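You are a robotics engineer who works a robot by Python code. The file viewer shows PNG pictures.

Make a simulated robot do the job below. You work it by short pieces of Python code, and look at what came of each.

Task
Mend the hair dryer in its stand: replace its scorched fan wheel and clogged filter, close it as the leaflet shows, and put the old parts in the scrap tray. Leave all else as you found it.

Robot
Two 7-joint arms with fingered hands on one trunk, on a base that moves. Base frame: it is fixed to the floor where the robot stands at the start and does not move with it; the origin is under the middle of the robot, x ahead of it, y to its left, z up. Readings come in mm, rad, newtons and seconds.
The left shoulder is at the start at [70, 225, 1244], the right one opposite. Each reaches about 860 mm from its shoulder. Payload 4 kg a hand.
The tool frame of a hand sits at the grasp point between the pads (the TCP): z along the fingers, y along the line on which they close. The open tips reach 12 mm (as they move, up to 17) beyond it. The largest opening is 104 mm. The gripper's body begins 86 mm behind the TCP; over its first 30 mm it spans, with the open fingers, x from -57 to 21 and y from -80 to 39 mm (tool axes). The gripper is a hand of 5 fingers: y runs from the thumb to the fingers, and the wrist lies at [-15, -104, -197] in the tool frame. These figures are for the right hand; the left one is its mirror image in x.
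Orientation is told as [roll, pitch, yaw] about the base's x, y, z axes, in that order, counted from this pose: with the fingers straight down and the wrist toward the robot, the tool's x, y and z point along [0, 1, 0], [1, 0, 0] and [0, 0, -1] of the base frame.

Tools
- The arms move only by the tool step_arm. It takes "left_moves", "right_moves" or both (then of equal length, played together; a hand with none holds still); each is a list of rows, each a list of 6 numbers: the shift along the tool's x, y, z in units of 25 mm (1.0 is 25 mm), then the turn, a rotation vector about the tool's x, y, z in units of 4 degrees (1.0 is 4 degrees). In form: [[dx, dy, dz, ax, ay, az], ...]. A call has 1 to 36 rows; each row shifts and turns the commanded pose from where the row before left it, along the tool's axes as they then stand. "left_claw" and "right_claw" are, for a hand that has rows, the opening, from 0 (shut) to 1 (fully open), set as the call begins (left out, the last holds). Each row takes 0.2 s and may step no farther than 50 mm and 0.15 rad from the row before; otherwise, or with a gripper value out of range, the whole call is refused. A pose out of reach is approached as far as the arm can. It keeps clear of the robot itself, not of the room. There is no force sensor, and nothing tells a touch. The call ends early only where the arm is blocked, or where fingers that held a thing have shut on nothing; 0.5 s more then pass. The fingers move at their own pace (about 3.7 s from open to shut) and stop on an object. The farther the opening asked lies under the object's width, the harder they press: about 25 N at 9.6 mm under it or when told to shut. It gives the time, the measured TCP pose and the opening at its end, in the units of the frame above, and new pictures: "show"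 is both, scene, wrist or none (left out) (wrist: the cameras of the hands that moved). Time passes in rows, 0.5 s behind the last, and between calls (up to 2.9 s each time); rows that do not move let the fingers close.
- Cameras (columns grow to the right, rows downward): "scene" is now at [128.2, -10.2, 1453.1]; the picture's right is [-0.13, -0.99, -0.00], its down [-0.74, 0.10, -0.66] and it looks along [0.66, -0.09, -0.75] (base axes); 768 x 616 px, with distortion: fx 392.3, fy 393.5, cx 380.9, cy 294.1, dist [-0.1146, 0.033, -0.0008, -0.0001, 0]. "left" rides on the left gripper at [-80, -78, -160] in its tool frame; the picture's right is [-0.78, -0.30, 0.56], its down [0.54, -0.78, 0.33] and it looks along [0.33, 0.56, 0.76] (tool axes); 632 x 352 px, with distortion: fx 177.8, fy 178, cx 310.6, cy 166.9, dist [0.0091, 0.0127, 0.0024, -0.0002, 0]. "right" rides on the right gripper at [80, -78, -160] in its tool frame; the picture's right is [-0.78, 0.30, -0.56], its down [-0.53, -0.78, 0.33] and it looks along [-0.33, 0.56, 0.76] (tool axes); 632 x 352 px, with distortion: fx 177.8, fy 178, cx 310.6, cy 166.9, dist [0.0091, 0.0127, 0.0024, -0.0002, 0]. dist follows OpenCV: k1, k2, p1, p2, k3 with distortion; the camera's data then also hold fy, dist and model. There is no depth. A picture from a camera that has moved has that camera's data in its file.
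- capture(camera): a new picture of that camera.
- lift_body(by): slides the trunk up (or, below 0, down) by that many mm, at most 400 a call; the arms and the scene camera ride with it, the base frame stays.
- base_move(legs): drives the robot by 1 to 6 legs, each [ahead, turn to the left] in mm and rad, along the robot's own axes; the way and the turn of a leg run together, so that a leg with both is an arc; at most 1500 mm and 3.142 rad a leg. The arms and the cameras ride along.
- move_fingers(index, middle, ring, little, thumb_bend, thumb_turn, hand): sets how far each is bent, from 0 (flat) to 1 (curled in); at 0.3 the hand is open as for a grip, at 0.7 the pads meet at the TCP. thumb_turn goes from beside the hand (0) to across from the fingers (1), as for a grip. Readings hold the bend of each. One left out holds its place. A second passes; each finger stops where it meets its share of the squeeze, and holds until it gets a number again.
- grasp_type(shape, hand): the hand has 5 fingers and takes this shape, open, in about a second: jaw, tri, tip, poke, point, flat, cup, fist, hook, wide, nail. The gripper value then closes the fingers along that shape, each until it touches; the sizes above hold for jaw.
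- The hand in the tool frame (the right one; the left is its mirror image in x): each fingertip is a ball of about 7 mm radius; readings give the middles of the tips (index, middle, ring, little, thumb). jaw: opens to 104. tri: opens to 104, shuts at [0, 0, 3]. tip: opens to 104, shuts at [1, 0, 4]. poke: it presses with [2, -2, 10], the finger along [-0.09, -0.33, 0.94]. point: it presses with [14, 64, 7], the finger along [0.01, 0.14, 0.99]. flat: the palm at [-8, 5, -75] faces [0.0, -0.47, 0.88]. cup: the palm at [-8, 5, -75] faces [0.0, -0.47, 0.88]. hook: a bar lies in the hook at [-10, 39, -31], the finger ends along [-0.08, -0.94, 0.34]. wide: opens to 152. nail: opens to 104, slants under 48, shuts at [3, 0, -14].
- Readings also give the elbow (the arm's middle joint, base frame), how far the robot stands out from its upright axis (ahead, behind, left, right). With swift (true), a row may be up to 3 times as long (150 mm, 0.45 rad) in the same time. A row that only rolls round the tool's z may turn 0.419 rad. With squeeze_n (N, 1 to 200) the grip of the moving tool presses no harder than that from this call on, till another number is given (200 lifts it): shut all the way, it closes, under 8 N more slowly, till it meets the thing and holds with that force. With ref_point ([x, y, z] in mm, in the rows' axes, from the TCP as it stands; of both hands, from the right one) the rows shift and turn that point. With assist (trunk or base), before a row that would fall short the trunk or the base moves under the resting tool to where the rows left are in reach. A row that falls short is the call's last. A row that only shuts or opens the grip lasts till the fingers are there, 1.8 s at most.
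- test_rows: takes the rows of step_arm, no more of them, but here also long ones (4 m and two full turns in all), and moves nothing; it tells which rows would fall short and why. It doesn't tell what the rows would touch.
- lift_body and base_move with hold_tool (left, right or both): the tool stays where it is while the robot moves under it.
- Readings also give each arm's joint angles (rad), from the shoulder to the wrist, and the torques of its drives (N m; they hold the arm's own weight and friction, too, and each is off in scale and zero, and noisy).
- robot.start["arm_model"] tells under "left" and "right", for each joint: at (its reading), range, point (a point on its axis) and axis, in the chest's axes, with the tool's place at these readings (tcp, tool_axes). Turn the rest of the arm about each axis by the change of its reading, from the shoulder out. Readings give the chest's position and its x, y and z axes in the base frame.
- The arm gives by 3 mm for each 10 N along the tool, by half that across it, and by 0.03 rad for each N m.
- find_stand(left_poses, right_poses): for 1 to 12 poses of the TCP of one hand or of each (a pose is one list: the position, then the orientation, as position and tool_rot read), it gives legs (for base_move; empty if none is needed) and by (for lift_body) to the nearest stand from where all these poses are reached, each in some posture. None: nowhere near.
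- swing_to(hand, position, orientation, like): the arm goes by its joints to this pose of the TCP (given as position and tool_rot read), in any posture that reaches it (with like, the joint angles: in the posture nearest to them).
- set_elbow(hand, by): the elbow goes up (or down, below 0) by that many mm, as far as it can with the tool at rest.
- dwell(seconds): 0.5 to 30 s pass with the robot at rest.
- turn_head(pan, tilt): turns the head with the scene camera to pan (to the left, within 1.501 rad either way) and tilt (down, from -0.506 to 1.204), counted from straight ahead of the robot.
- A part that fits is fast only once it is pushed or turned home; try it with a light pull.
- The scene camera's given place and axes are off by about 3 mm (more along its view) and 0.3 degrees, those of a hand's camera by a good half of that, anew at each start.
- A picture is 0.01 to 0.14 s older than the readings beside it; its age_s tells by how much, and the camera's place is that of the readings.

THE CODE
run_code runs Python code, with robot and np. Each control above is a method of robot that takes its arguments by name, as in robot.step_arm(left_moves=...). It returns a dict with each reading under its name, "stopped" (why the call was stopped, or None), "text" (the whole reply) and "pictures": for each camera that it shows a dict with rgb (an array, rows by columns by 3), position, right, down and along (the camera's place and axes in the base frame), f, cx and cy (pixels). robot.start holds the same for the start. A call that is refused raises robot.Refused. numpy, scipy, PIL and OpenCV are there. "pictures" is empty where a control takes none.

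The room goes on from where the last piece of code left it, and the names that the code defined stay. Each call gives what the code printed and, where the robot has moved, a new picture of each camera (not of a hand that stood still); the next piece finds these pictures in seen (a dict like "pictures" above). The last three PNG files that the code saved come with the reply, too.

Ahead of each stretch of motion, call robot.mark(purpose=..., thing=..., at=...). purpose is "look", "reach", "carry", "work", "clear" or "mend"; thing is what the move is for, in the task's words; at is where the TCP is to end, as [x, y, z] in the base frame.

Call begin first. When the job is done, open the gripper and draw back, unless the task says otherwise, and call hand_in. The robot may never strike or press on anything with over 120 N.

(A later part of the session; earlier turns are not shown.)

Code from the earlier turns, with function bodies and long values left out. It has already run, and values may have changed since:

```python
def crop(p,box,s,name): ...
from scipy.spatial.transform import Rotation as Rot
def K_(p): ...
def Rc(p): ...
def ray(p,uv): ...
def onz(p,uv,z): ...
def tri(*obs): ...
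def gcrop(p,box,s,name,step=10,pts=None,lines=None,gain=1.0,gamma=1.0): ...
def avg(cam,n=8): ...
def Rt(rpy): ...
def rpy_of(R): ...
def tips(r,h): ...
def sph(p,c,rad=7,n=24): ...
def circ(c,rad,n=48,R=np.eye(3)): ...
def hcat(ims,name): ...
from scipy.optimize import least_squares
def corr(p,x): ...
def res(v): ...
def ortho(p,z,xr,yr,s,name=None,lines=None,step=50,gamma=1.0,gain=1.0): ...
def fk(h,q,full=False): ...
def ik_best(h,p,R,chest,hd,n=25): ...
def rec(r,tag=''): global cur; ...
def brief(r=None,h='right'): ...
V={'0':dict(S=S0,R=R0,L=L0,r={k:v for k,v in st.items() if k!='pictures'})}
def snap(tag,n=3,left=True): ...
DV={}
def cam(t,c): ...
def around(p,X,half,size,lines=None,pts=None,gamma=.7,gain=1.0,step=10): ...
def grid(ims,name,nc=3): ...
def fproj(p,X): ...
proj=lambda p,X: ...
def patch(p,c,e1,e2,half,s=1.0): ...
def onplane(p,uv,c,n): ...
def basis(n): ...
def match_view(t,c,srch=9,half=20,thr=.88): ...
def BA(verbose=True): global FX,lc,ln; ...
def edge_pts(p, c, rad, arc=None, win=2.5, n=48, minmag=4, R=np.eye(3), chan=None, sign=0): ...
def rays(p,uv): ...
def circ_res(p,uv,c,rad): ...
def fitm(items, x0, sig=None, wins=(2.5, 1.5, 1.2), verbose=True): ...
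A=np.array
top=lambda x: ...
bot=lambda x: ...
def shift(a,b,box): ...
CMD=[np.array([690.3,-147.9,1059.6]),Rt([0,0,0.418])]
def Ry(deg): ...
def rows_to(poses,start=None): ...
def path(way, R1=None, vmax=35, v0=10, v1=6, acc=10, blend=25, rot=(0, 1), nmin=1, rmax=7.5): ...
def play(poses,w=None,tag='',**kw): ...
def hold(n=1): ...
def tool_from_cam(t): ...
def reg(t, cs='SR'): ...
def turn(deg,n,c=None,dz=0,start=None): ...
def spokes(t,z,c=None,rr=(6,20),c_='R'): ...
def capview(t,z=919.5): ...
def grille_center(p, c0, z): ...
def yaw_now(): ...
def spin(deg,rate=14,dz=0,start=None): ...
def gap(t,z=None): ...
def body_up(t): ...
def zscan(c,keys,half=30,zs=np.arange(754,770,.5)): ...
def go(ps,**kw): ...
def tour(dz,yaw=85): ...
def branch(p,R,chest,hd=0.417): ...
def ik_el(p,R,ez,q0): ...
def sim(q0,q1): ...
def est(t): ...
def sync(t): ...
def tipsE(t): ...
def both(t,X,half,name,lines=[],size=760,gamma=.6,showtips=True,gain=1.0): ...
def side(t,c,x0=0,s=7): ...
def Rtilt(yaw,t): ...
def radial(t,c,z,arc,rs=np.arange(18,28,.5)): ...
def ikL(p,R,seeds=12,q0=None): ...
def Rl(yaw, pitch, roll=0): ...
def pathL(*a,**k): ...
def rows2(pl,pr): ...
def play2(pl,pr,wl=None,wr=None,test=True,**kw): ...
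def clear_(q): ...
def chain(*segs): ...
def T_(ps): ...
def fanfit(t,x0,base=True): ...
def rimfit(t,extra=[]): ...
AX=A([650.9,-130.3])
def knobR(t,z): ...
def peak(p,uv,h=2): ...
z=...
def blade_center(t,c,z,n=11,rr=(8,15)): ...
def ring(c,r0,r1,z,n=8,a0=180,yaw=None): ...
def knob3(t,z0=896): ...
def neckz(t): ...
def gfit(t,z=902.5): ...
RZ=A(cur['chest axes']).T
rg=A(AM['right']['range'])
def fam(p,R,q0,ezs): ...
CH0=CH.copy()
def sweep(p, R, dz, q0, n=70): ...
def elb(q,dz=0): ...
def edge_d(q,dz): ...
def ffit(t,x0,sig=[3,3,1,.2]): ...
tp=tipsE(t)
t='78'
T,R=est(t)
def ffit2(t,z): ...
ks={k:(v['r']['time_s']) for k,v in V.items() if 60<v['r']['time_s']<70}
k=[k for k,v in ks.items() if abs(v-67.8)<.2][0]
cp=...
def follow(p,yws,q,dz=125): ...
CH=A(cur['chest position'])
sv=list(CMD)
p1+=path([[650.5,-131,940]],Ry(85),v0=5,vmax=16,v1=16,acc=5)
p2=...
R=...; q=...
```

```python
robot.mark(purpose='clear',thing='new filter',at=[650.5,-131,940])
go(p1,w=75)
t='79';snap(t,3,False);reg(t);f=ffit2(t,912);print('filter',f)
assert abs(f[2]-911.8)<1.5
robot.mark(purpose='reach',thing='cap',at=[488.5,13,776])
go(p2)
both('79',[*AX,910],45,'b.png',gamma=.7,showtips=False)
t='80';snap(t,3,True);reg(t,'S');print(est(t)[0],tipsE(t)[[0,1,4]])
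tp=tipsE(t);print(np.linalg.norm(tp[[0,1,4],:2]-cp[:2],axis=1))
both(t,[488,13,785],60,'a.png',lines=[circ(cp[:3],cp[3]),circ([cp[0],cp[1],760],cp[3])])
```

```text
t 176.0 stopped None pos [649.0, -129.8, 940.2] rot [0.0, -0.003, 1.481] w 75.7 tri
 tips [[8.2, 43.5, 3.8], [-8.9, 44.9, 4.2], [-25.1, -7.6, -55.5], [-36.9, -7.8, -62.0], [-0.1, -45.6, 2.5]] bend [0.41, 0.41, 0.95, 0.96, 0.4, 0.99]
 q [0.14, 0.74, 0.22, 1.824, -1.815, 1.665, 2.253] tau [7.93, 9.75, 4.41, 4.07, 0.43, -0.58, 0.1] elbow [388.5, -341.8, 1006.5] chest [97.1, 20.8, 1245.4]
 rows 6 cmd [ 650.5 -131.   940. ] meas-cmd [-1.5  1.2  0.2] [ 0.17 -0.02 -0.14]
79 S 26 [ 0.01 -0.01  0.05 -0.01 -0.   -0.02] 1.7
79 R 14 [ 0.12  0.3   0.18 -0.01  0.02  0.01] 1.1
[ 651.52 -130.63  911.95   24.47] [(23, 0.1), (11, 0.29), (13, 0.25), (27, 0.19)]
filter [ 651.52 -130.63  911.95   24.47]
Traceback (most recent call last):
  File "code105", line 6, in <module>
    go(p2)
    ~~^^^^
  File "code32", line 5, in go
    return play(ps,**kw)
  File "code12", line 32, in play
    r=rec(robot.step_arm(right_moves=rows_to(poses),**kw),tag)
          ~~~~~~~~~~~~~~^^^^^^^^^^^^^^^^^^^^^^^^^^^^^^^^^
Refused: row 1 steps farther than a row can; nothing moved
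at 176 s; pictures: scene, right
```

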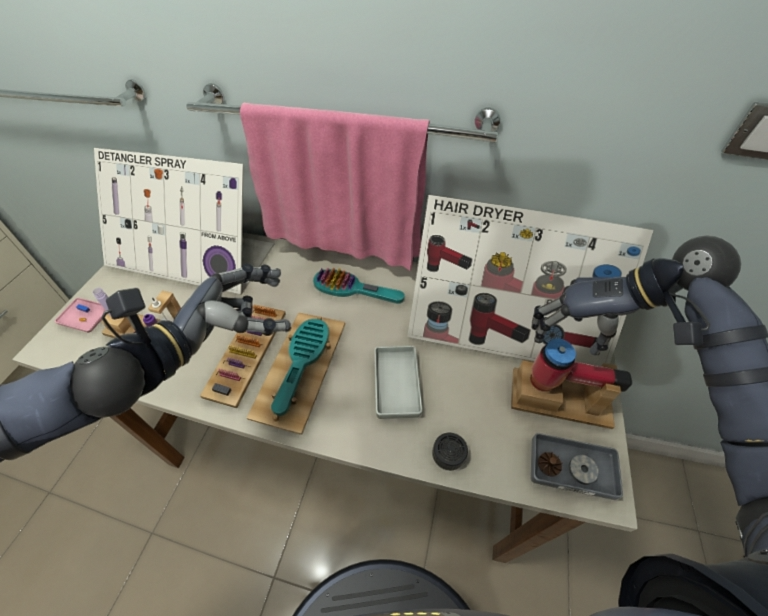

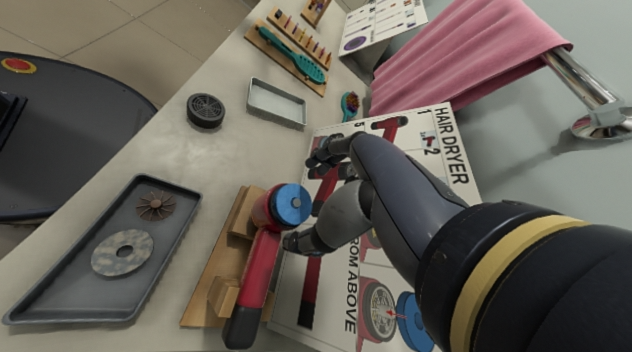

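```python
p2=path([[645,-126,962],[510,-5,935],[488.5,13,860],[488.5,13,806]],Ry(264.9),v0=14,vmax=26,v1=8,acc=6,blend=[20,60,20],rmax=8.4,rot=(0,1))
print(len(p2),np.abs(A(rows_to(p2))[:,5]).max()*4)
go(p2)
both('79',[*AX,910],45,'b.png',gamma=.7,showtips=False)
t='80';snap(t,3,True);reg(t,'S');print(est(t)[0],tipsE(t)[[0,1,4]])
tp=tipsE(t);print(np.linalg.norm(tp[[0,1,4],:2]-cp[:2],axis=1))
both(t,[488,13,785],60,'a.png',lines=[circ(cp[:3],cp[3]),circ([cp[0],cp[1],760],cp[3])])
```

```text
26 8.29488848429678
t 181.7 stopped None pos [487.8, 13.8, 807.0] rot [-0.006, -0.004, -1.654] w 75.7 tri
 tips [[8.2, 43.5, 3.8], [-8.9, 44.9, 4.2], [-25.1, -7.6, -55.5], [-36.9, -7.8, -62.0], [-0.1, -45.6, 2.5]] bend [0.41, 0.41, 0.95, 0.96, 0.4, 0.99]
 q [1.229, 0.429, -1.937, 1.789, -1.751, 1.761, 0.41] tau [13.38, 0.58, 5.58, 1.86, 0.29, 0.65, 0.07] elbow [563.0, -150.4, 1130.1] chest [96.9, 18.9, 1241.9]
 rows 26 cmd [488.5  13.  806. ] meas-cmd [-0.7  0.8  1. ] [-0.2   0.36  0.33]
80 S 23 [-0.12  0.04 -0.15 -0.01  0.   -0.02] 1.3
[487.76  13.34 806.78] [[492.28 -30.71 803.11]
 [475.12 -30.68 802.79]
 [491.45  58.78 804.11]]
[44.33 46.12 45.41]
at 182 s; pictures: scene, right, b.png, a.png
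```

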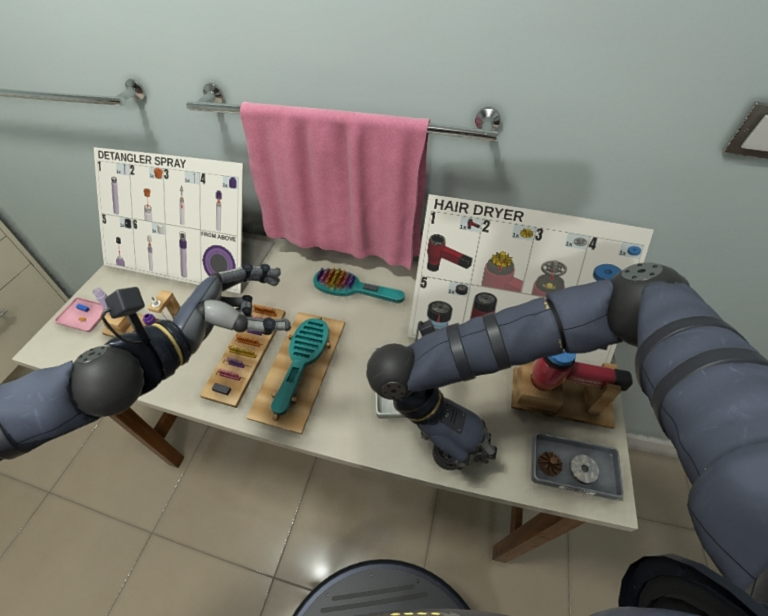

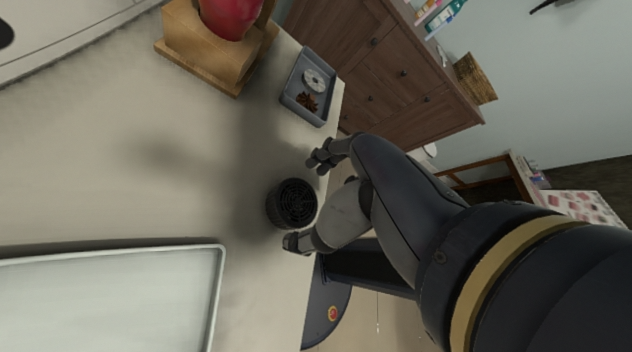

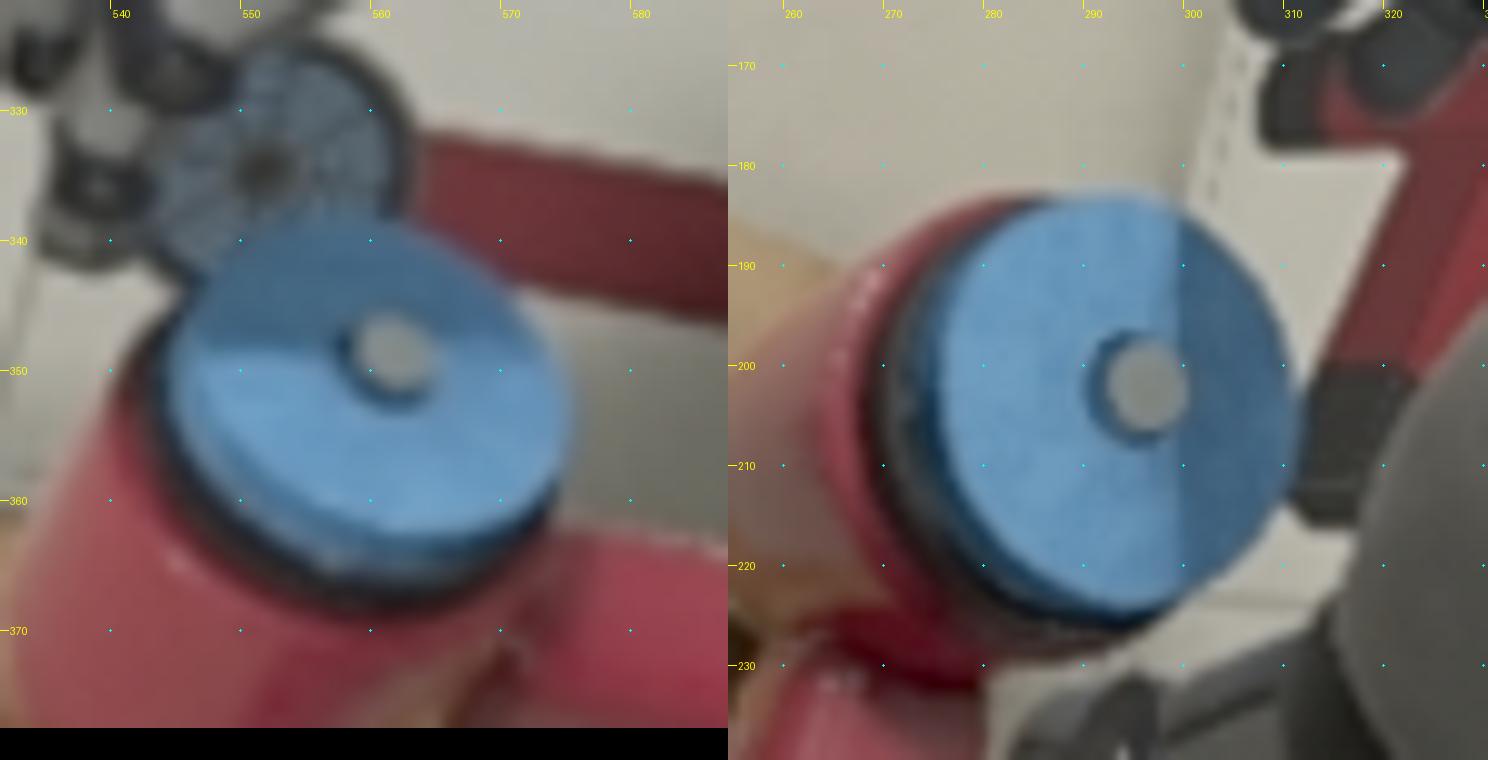

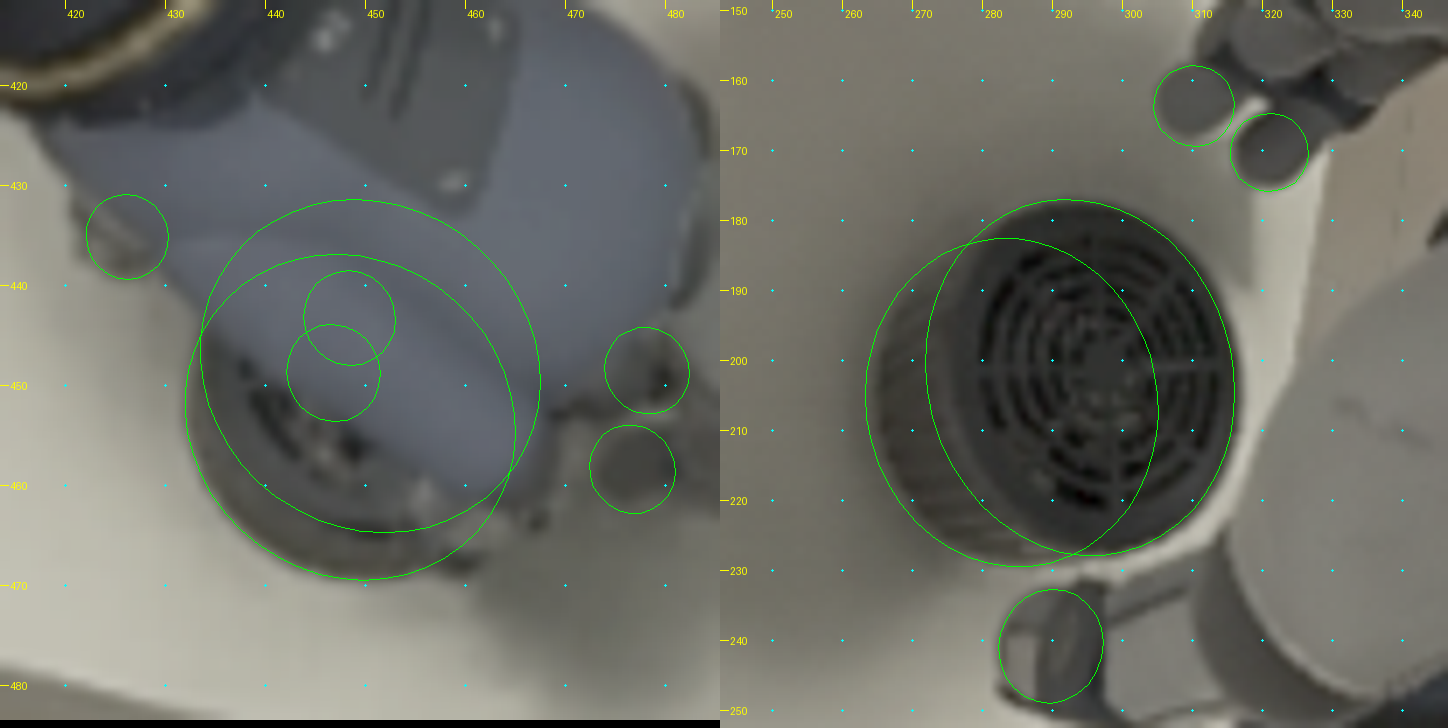

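```python
go(path([[488.5,13,775.3]],v0=8,vmax=12,v1=4,acc=4))
play(hold(1),w=0,squeeze_n=15)
t='81';snap(t,3,True);reg(t,'S');T,R=est(t);print(T,tipsE(t)[[0,1,4]])
c=grille_center(cam(t,'R'),cp[:2],786.5);print(c);CT=R.T@(A([c[0],c[1],786.5])-T);print('cap top in tool',CT)
print(spokes(t,786.5,c))
both(t,[488,13,785],60,'a.png',lines=[circ([*c[:2],786],29.5),circ([*c[:2],760],29.5)])
```

```text
t 182.8 stopped None pos [488.7, 15.7, 775.1] rot [-0.004, -0.003, -1.656] w 75.7 tri
 tips [[8.2, 43.5, 3.8], [-8.9, 44.9, 4.2], [-25.1, -7.6, -55.5], [-36.9, -7.8, -62.0], [-0.1, -45.6, 2.5]] bend [0.41, 0.41, 0.95, 0.96, 0.4, 0.99]
 q [1.178, 0.403, -1.963, 1.71, -1.794, 1.716, 0.386] tau [12.74, 0.68, 5.07, 2.53, 0.19, 0.52, 0.03] elbow [557.7, -144.3, 1118.1] chest [97.0, 18.9, 1241.9]
 rows 4 cmd [488.5  13.  775.3] meas-cmd [ 0.2  2.7 -0.2] [-0.15  0.24  0.22]
t 184.5 stopped None pos [488.8, 15.7, 775.3] rot [-0.004, -0.003, -1.656] w 50.6 tri
 tips [[9.3, 30.6, 4.4], [-8.1, 31.6, 3.7], [-24.9, -7.9, -59.7], [-35.5, -7.8, -66.1], [-0.2, -35.5, 3.7]] bend [0.51, 0.51, 0.98, 0.99, 0.5, 1.0]
 q [1.178, 0.403, -1.962, 1.712, -1.794, 1.716, 0.386] tau [12.8, 0.66, 5.04, 2.17, 0.19, 0.59, -0.06] elbow [557.7, -144.3, 1118.1] chest [97.0, 18.8, 1241.9]
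 rows 1 cmd [488.5  13.  775.3] meas-cmd [0.3 2.7 0. ] [-0.15  0.24  0.22]
81 S 24 [-0.01  0.01 -0.01 -0.01  0.   -0.01] 0.5
[488.13  15.13 776.32] [[494.74 -16.17 771.97]
 [477.32 -15.66 772.74]
 [490.98  50.51 772.52]]
[485.92  15.16]
cap top in tool [ -2.25   0.19 -10.17]
{6: (np.float64(0.12), np.float64(20.8)), 8: (np.float64(0.74), np.float64(-21.8)), 10: (np.float64(0.06), np.float64(-6.2)), 12: (np.float64(0.07), np.float64(-7.5)), 16: (np.float64(0.31), np.float64(1.1))}
at 185 s; pictures: scene, right, a.png
```

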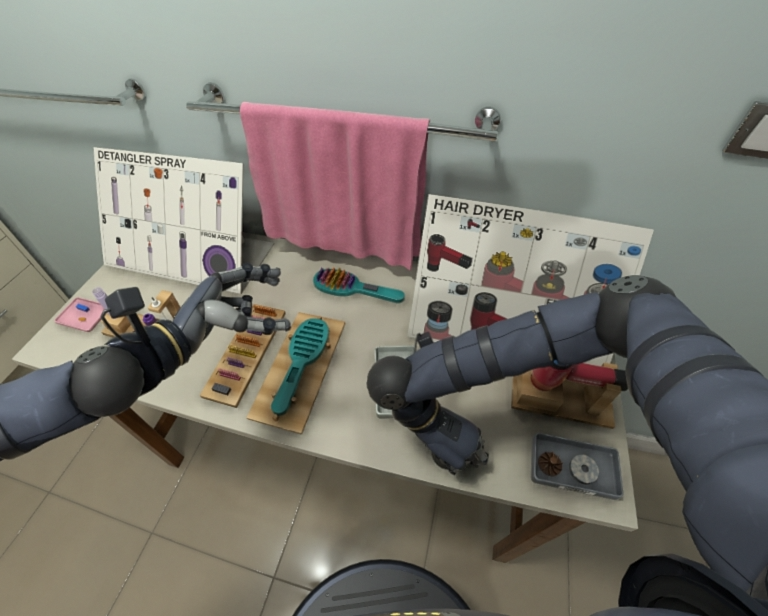

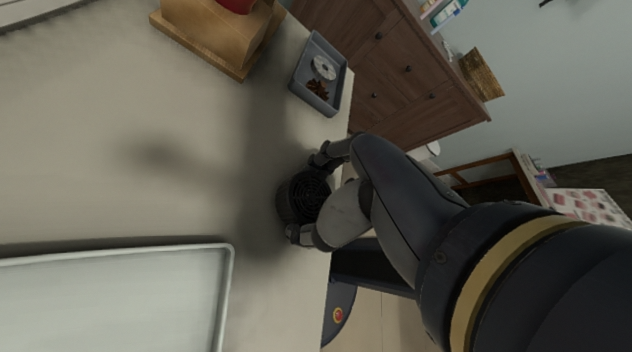

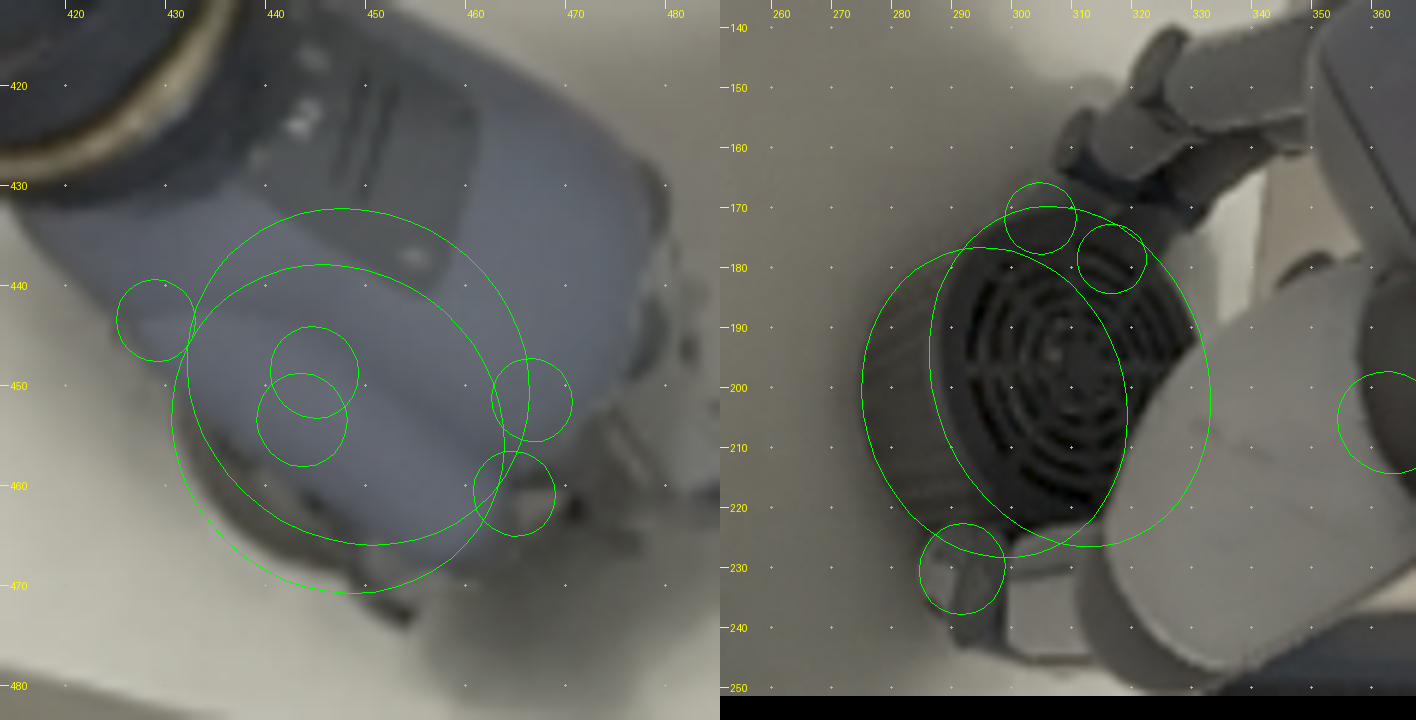

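```python
robot.mark(purpose='carry',thing='cap',at=[652,-131.3,914])
ps=path([[488.5,13,880],[530,-25,962],[652,-131.5,966],[652,-131.5,934]],v0=7,vmax=32,v1=4,acc=7,blend=[45,50,22])
go(ps)
t='82';snap(t,4,True);reg(t,'S');T,R=est(t);print(T,tipsE(t)[[0,1,4]])
print(shift(V['81']['R'],V[t]['R'],(294,182,318,212)))
z=cur['right_position'][2]+11.5;c=grille_center(cam(t,'R'),AX,z);print(c)
both(t,[*AX,915],55,'a.png',lines=[circ([*c[:2],z],29.5),circ([*c[:2],z-26.5],29.5),circ([651.1,-130.6,892.6],26.3)],showtips=False)
both(t,[*AX,915],55,'b.png',showtips=False)
around(cam(t,'L'),A([*AX,915]),60,700).save('c.png')
```

```text
t 188.3 stopped None pos [651.6, -129.7, 933.7] rot [-0.004, -0.003, -1.656] w 50.4 tri
 tips [[9.3, 30.6, 4.4], [-8.8, 32.2, 4.5], [-25.0, -4.1, -66.4], [-36.3, -5.2, -70.3], [-0.2, -35.5, 3.7]] bend [0.51, 0.51, 1.0, 1.0, 0.5, 1.0]
 q [1.737, 0.869, -2.155, 1.794, -1.669, 1.744, -0.161] tau [13.55, -0.11, 5.9, 0.0, -0.2, 0.6, 0.08] elbow [556.4, -282.9, 1272.0] chest [97.4, 20.7, 1244.8]
 rows 16 cmd [ 652.  -131.5  934. ] meas-cmd [-0.4  1.8 -0.3] [-0.15  0.24  0.22]
82 S 18 [-0.03  0.01 -0.1  -0.01  0.   -0.02] 3.1
[ 652.02 -130.6   934.01] [[ 658.63 -161.9   929.68]
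 [ 640.46 -161.94  929.64]
 [ 654.86  -95.23  930.19]]
Traceback (most recent call last):
  File "code108", line 5, in <module>
    print(shift(V['81']['R'],V[t]['R'],(294,182,318,212)))
          ~~~~~^^^^^^^^^^^^^^^^^^^^^^^^^^^^^^^^^^^^^^^^^^
  File "code12", line 4, in shift
    W=np.array([[1,0,box[0]],[0,1,box[1]]],np.float32);cc,W=cv2.findTransformECC(A_,B_,W,cv2.MOTION_TRANSLATION,(3,100,1e-5),None,1);return round(cc,3),W[:,2]-box[:2]
                                                            ~~~~~~~~~~~~~~~~~~~~^^^^^^^^^^^^^^^^^^^^^^^^^^^^^^^^^^^^^^^^^^^^^^^^^^^^
cv2.error: OpenCV(4.12.0) /io/opencv/modules/video/src/ecc.cpp:589: error: (-7:Iterations do not converge) The algorithm stopped before its convergence. The correlation is going to be minimized. Images may be uncorrelated or non-overlapped in function 'findTransformECC'
at 188 s; pictures: scene, right
```

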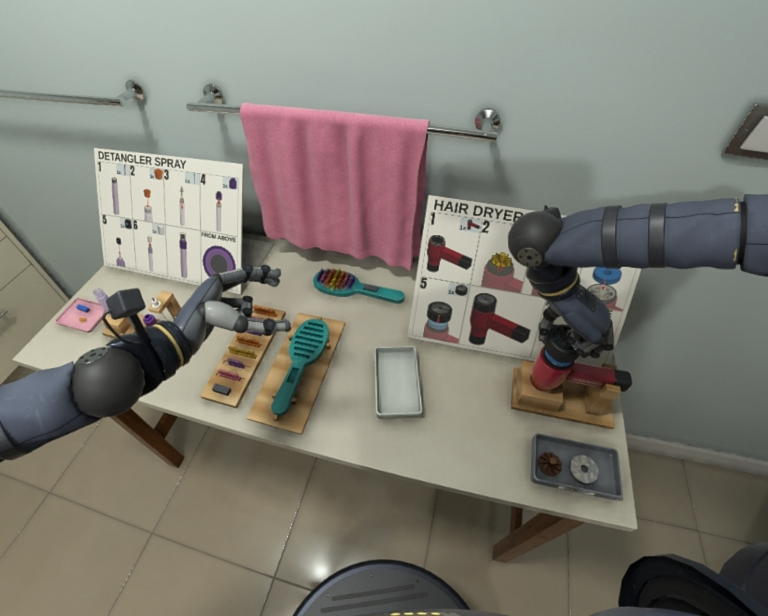

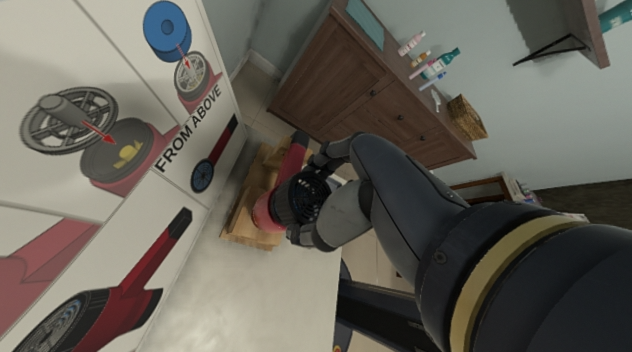

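```python
t='82'
z=cur['right_position'][2]+11.5;c=grille_center(cam(t,'R'),AX,z);print(c)
both(t,[*AX,915],55,'a.png',lines=[circ([*c[:2],z],29.5),circ([*c[:2],z-26.5],29.5),circ([651.1,-130.6,892.6],26.3)],showtips=False)
both(t,[*AX,915],55,'b.png',showtips=False)
around(cam(t,'L'),A([*AX,915]),60,700).save('c.png')
```

```text
[ 649.5 -131.2]
at 188 s; pictures: a.png, b.png, c.png
```

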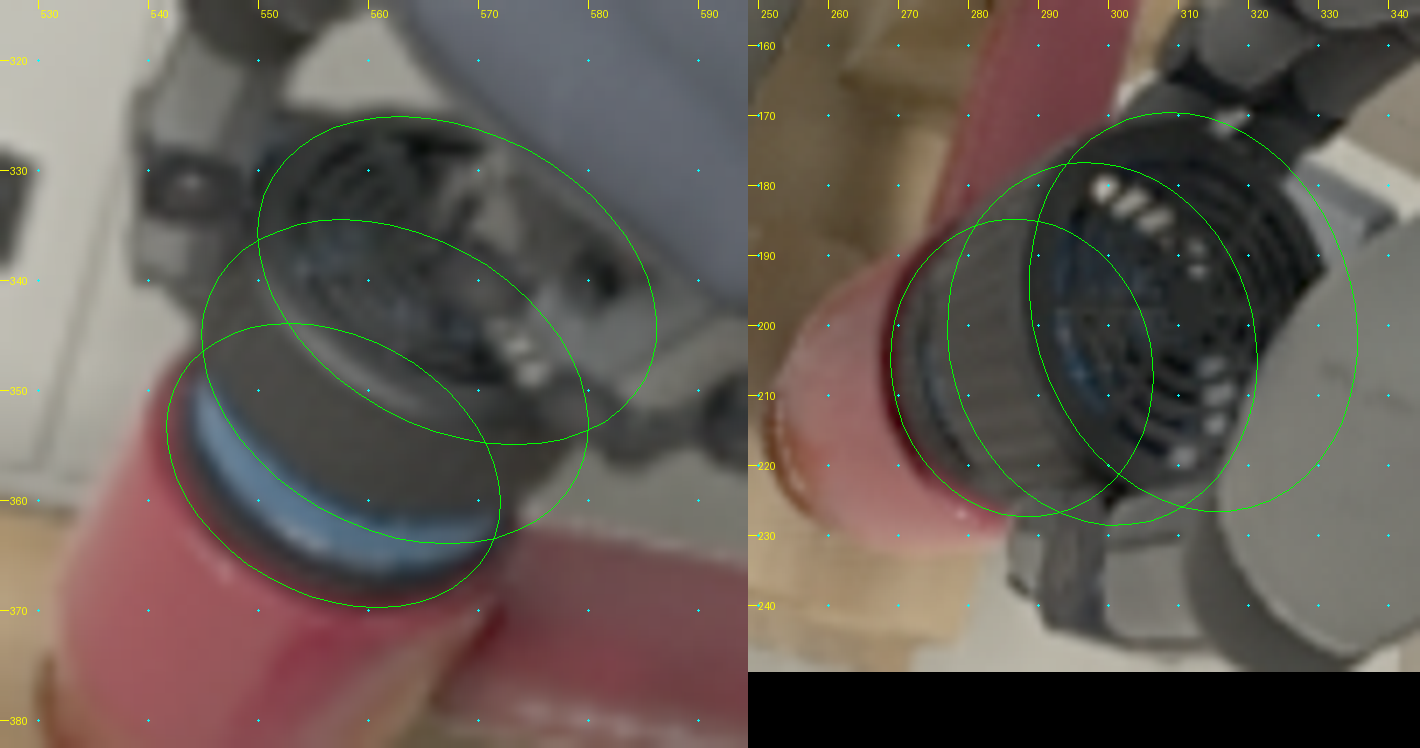

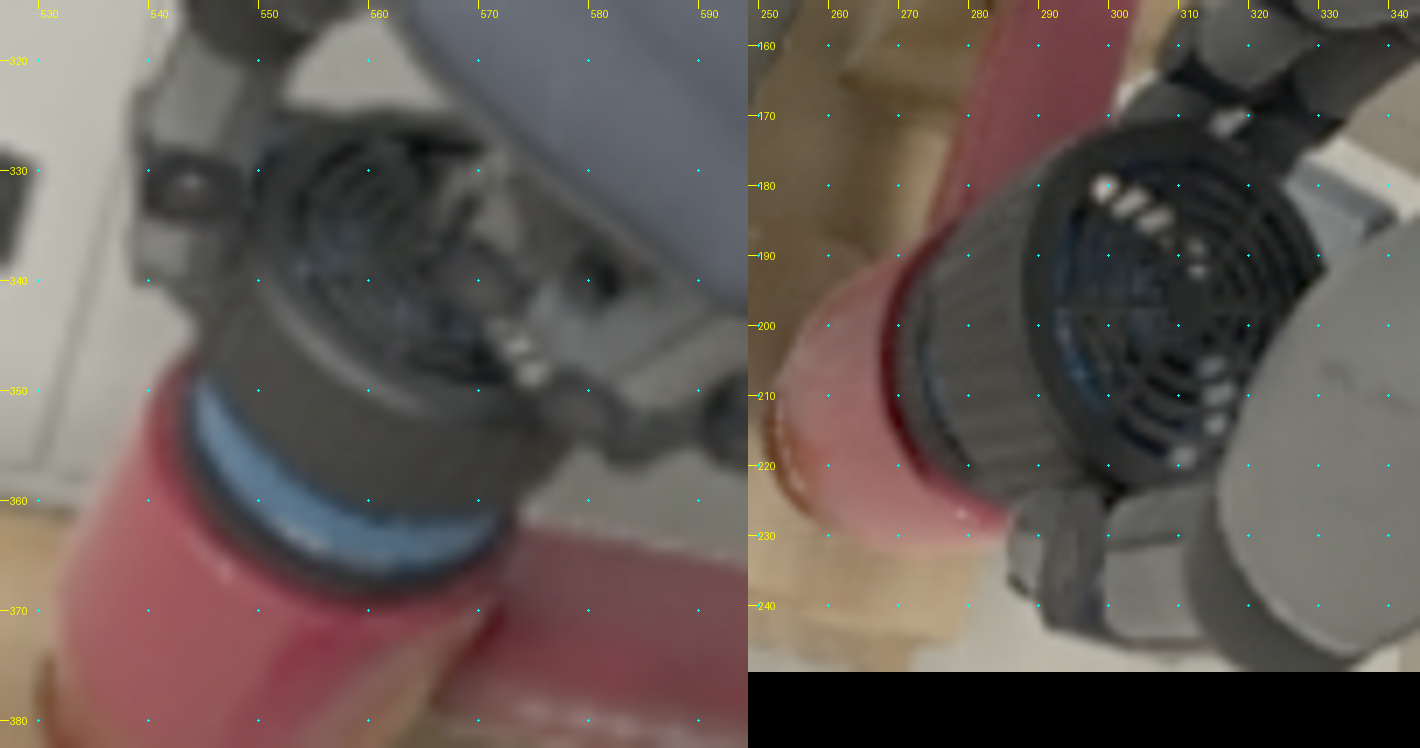

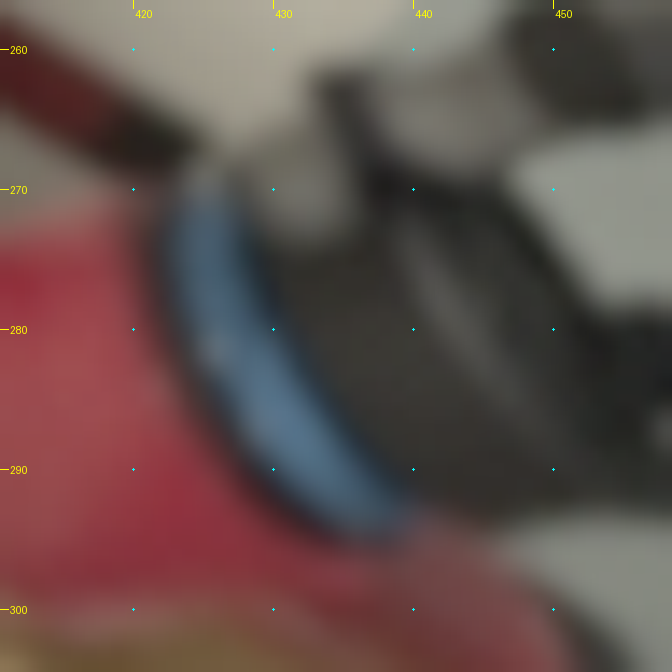

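```python
t='82'
NK=A([651.1,-130.6,892.7])
nR=fitm([(cam(t,'R'),lambda x:(A(x[:3]),26.3),(-85,10),[1,-1,0])],NK,sig=[3,3,.01],wins=(2,1.5,1.2))
nS=fitm([(cam(t,'S'),lambda x:(A(x[:3]),26.3),(-70,70),[1,-1,0])],NK,sig=[3,3,.01],wins=(2,1.5,1.2))
for zb in (919,920,921):
    a=fitm([(cam(t,'S'),lambda x:(A(x[:3]),29.3),(-55,45),[0,1,2])],[651,-131,zb],sig=[4,4,.01],wins=(2,1.2,1),verbose=False)
    b=fitm([(cam(t,'R'),lambda x:(A(x[:3]),29.3),(-65,-15),[-1,-1,0]),(cam(t,'R'),lambda x:(A([x[0],x[1],x[2]+25]),29.3),(-150,-100),[1,1,1])],[651,-131,zb],sig=[4,4,.01],wins=(1.5,1.2,1),verbose=False)
    print(zb,a-nS,b-nR,grille_center(cam(t,'R'),AX,zb+26.3)-nR[:2])
cb=A([651.3,-131.0,920.5])
both(t,[*AX,915],50,'a.png',lines=[circ(cb,29.3),circ(cb+[0,0,25],29.3),circ(cb+[0,0,26.3],5)],showtips=False,gamma=.5)
# the same edges when the cap came off, for comparison
print({k:(v['r']['time_s'],v['r']['right_position']) for k,v in V.items() if 44<v['r']['time_s']<56})
```

```text
[ 651.15 -131.21  892.7 ] [(11, 0.3)]
[ 651.26 -131.2   892.7 ] [(19, 0.11)]
919 [-0.26  0.99 26.3 ] [ 0.78  1.28 26.3 ] [-1.55  0.01]
920 [-0.98  1.35 27.3 ] [ 1.09  1.87 27.3 ] [-1.05  0.51]
921 [-1.45  2.12 28.3 ] [ 1.71 -0.74 28.3 ] [-0.45  1.01]
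{'18': (52.6, [652.5, -129.6, 920.5]), '19': (54.1, [650.8, -130.5, 950.9])}
at 188 s; pictures: a.png
```

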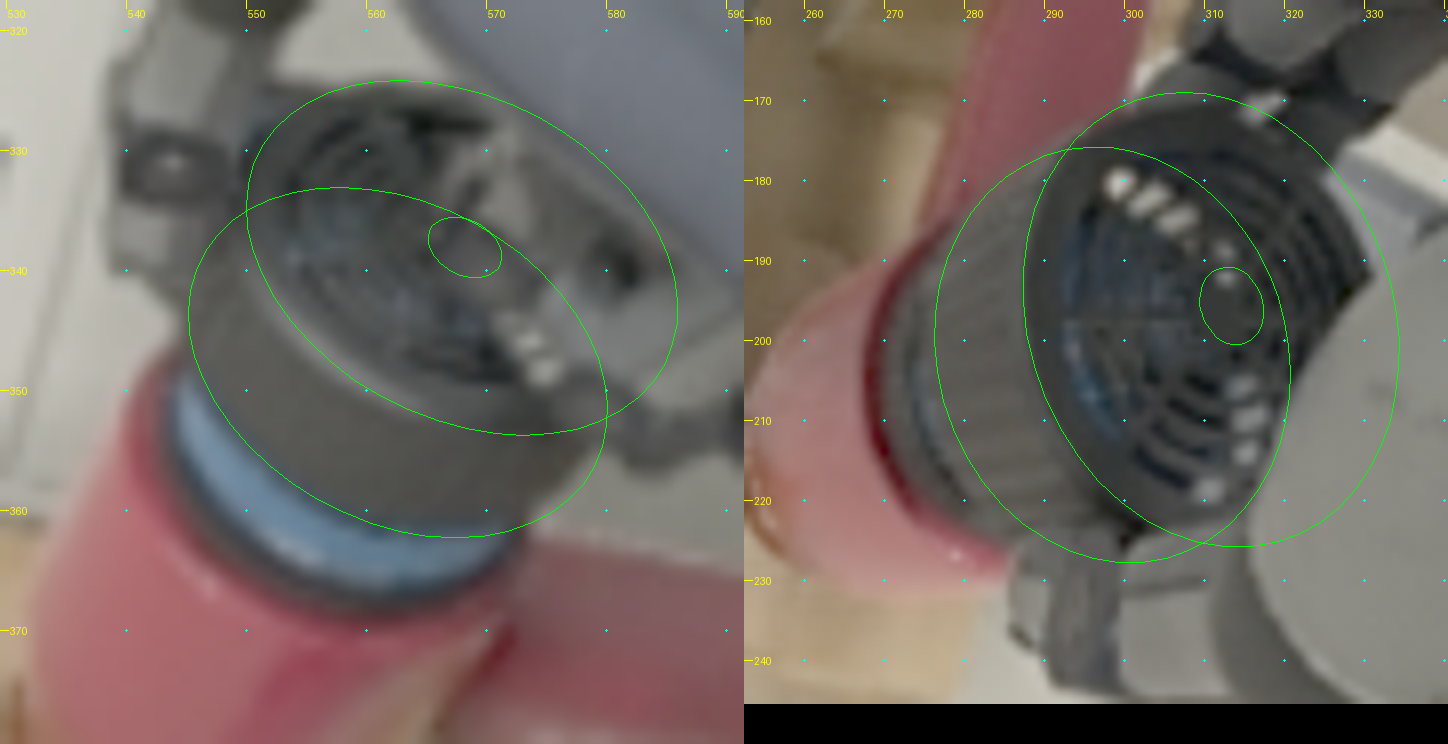

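```python
go(path([[652,-132.4,929],[652,-132.4,912.5]],v0=4,vmax=5,v1=2,acc=2,blend=2))
t='83';snap(t,4,True);reg(t,'S');T,R=est(t);print(T,tipsE(t)[[0,1,4]])
def capb(t,z):
    return fitm([(cam(t,'S'),lambda x:(A(x[:3]),29.3),(-70,70),[1,-1,0])],[651.1,-130.8,z],sig=[.3,.3,5],wins=(2.5,1.5,1.2))
print(capb(t,898))
both(t,[*AX,908],50,'a.png',showtips=False,gamma=.5)
around(cam(t,'L'),A([*AX,908]),60,700).save('c.png')
print(cur['right_position'][2]+11.5,grille_center(cam(t,'R'),AX,cur['right_position'][2]+11.5))
```

```text
t 189.4 stopped None pos [652.1, -131.0, 914.4] rot [-0.003, -0.003, -1.656] w 49.8 tri
 tips [[9.3, 30.6, 4.4], [-8.8, 32.2, 4.5], [-25.0, -4.1, -66.4], [-36.3, -5.2, -70.3], [-1.0, -36.2, 2.9]] bend [0.51, 0.51, 1.0, 1.0, 0.5, 1.0]
 q [1.693, 0.857, -2.162, 1.772, -1.693, 1.709, -0.152] tau [11.57, -0.38, 5.0, -0.37, -0.29, 0.15, 0.06] elbow [556.9, -282.2, 1258.2] chest [97.2, 20.8, 1244.9]
 rows 5 cmd [ 652.  -132.4  912.5] meas-cmd [0.1 1.4 1.9] [-0.16  0.19  0.22]
83 S 19 [ 0.02  0.03  0.05 -0.01  0.   -0.  ] 0.3
[ 652.05 -132.27  914.69] [[ 658.68 -163.57  910.39]
 [ 640.51 -163.62  910.34]
 [ 654.14  -96.13  911.65]]
[ 651.12 -130.77  897.32] [(19, 0.33)]
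[ 651.12 -130.77  897.32]
925.9 [ 652.3 -132.5]
at 189 s; pictures: scene, right, a.png, c.png
```

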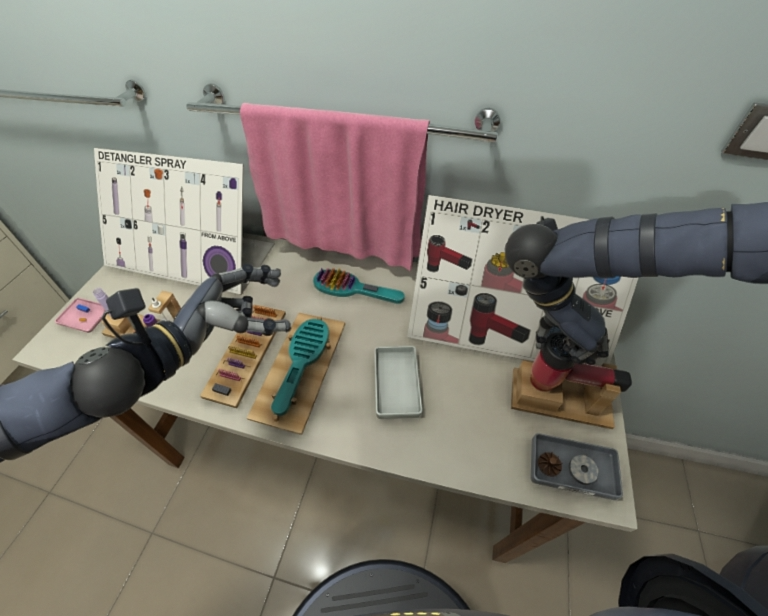

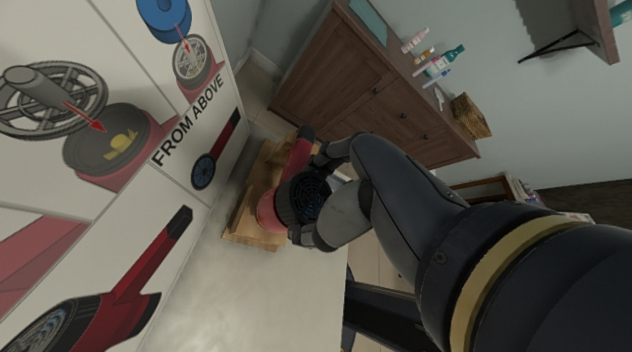

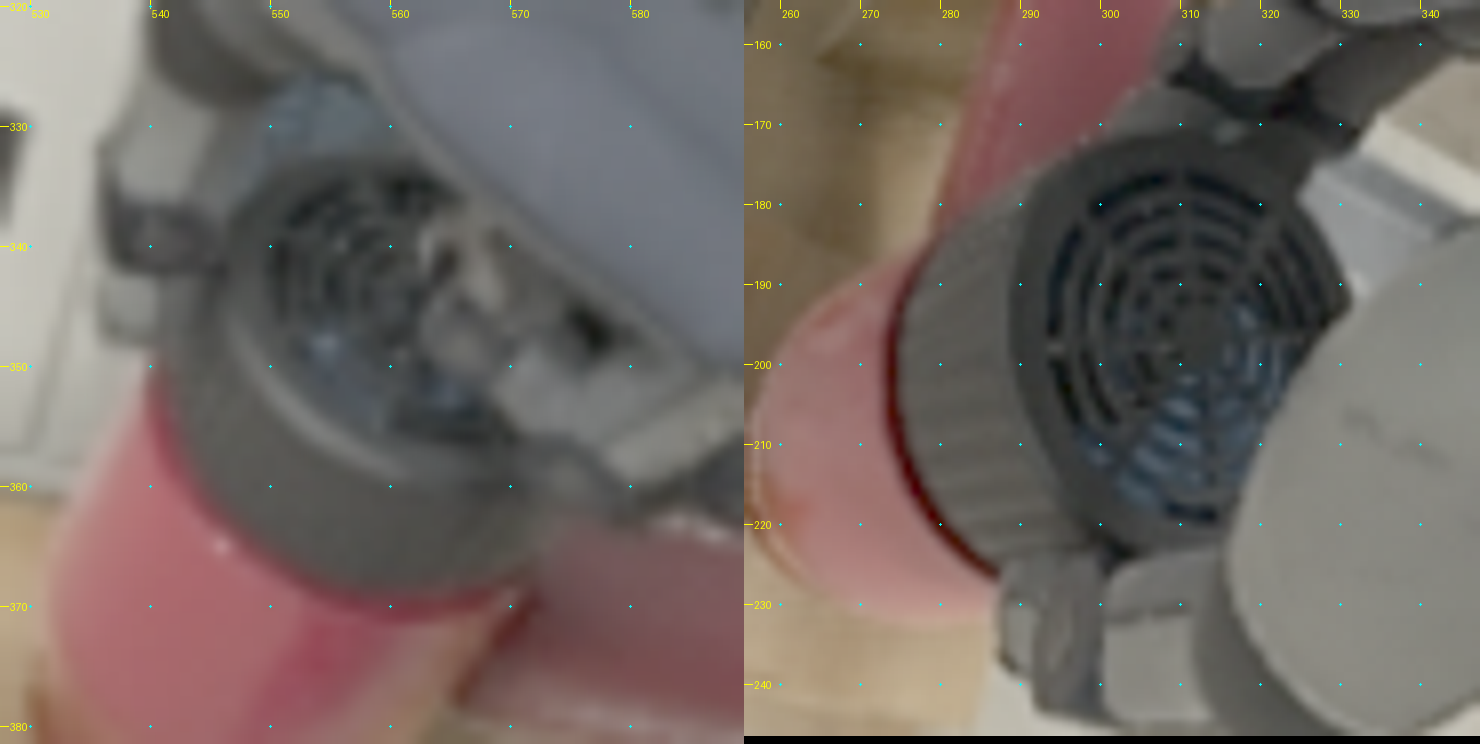

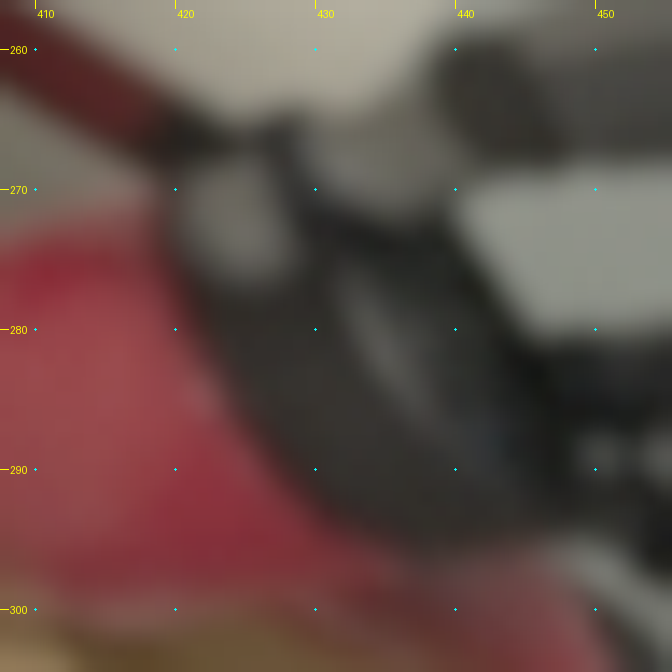

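```python
def screw(y0,y1,p1,rate=8.3):
    p0=CMD[0].copy();n=int(np.ceil(abs(y1-y0)/rate*1.12));ax=A([651.2,-130.8,0]);out=[]
    o0=Ry(y0).T@((p0-ax)*[1,1,0]);o1=Ry(y1).T@((A(p1)-ax)*[1,1,0])
    for k in range(1,n+1):
        u=k/n;u=.78*u+.22*u*u*(3-2*u);R=Ry(y0+(y1-y0)*u);p=ax+R@(o0*(1-u)+o1*u);p[2]=p0[2]+(p1[2]-p0[2])*u;out.append((p,R))
    return out
for k,v in V.items():
    if 5<v['r']['time_s']<54:
        try:
            if (k,'S') not in DV: reg(k,'S')
            print(k,v['r']['time_s'],v['r']['right_position'][2],end=' ');capb(k,895)
        except Exception as e: print(k,'x')
robot.mark(purpose='work',thing='cap',at=[651,-129.5,909])
ps=screw(264.9,66,[651,-129.5,910.3]);print(len(ps))
go(ps)
t='84';snap(t,4,False);reg(t);T,R=est(t);print(T,tipsE(t)[[0,1,4]])
capb(t,896);gap(t,T[2]+11.3);c=grille_center(cam(t,'R'),AX,T[2]+11.3);print(spokes(t,T[2]+11.3,c))
print(spokes('83',925.9,A([652.3,-132.5])))
both(t,[*AX,908],50,'a.png',showtips=False,gamma=.5)
```

```text
2 5.3 942.0 [ 651.13 -130.72  893.12] [(19, 0.21)]
3 8.1 909.1 [ 651.16 -130.65  893.31] [(18, 0.19)]
4 9.2 915.8 [ 651.08 -130.91  901.66] [(18, 0.1)]
5 10.9 910.0 [ 651.04 -130.91  892.05] [(17, 0.14)]
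6 12.7 910.3 [ 651.17 -130.67  896.19] [(12, 0.29)]
7 13.8 918.8 [ 651.2  -130.63  902.04] [(15, 0.2)]
8 15.6 911.5 [ 651.11 -130.74  892.48] [(12, 0.2)]
9 17.0 911.8 [ 651.07 -130.89  896.46] [(10, 0.44)]
10 17.8 915.9 [ 651.06 -130.85  889.87] [(10, 0.24)]
11 22.8 911.2 [ 651.04 -130.95  894.91] [(15, 0.15)]
12 24.7 908.8 [ 651.05 -130.92  893.99] [(16, 0.2)]
13 28.4 912.0 [ 651.04 -130.96  896.18] [(17, 0.14)]
14 29.4 918.4 [ 651.03 -131.03  902.64] [(17, 0.19)]
15 31.6 916.8 [ 651.11 -130.78  895.78] [(13, 0.31)]
16 40.8 916.6 [ 651.07 -130.9   897.72] [(17, 0.25)]
17 42.9 917.3 [ 651.12 -130.77  895.22] [(11, 0.3)]
18 52.6 920.5 [ 651.14 -130.75  898.51] [(18, 0.22)]
27
t 195.3 stopped None pos [652.1, -127.5, 910.8] rot [0.001, -0.004, 1.154] w 50.2 tri
 tips [[9.3, 30.6, 4.4], [-9.4, 31.3, 4.0], [-25.0, -4.1, -66.4], [-36.3, -5.2, -70.3], [-0.7, -35.7, 3.8]] bend [0.52, 0.51, 1.0, 1.0, 0.51, 1.0]
 q [1.613, 1.484, -2.053, 1.92, -1.41, 0.546, 2.655] tau [5.3, 0.12, 5.68, 0.76, 0.09, -0.38, 0.07] elbow [430.7, -438.8, 1235.0] chest [97.6, 19.1, 1241.9]
 rows 27 cmd [ 651.  -129.5  910.3] meas-cmd [1.1 2.  0.5] [ 0.23 -0.04  0.12]
84 S 27 [-0.   -0.    0.   -0.01 -0.   -0.02] 0.8
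84 R 20 [-0.05  0.33  0.5  -0.06 -0.06 -0.05] 3.8
[ 651.41 -128.28  911.85] [[ 655.33  -96.52  907.59]
 [ 672.71 -103.48  907.95]
 [ 637.56 -161.18  907.91]]
[ 651.06 -130.89  896.04] [(19, 0.16)]
84 grille [ 652.  -130.2] 923.1494988519114 top to red 27.6 red at [895.59]
{6: (np.float64(0.16), np.float64(-1.7)), 8: (np.float64(0.7), np.float64(1.3)), 10: (np.float64(0.03), np.float64(10.0)), 12: (np.float64(0.08), np.float64(-11.5)), 16: (np.float64(0.48), np.float64(2.8))}
{6: (np.float64(0.04), np.float64(28.7)), 8: (np.float64(0.14), np.float64(17.2)), 10: (np.float64(0.17), np.float64(-10.1)), 12: (np.float64(0.13), np.float64(11.6)), 16: (np.float64(0.15), np.float64(-4.0))}
at 195 s; pictures: scene, right, a.png
```

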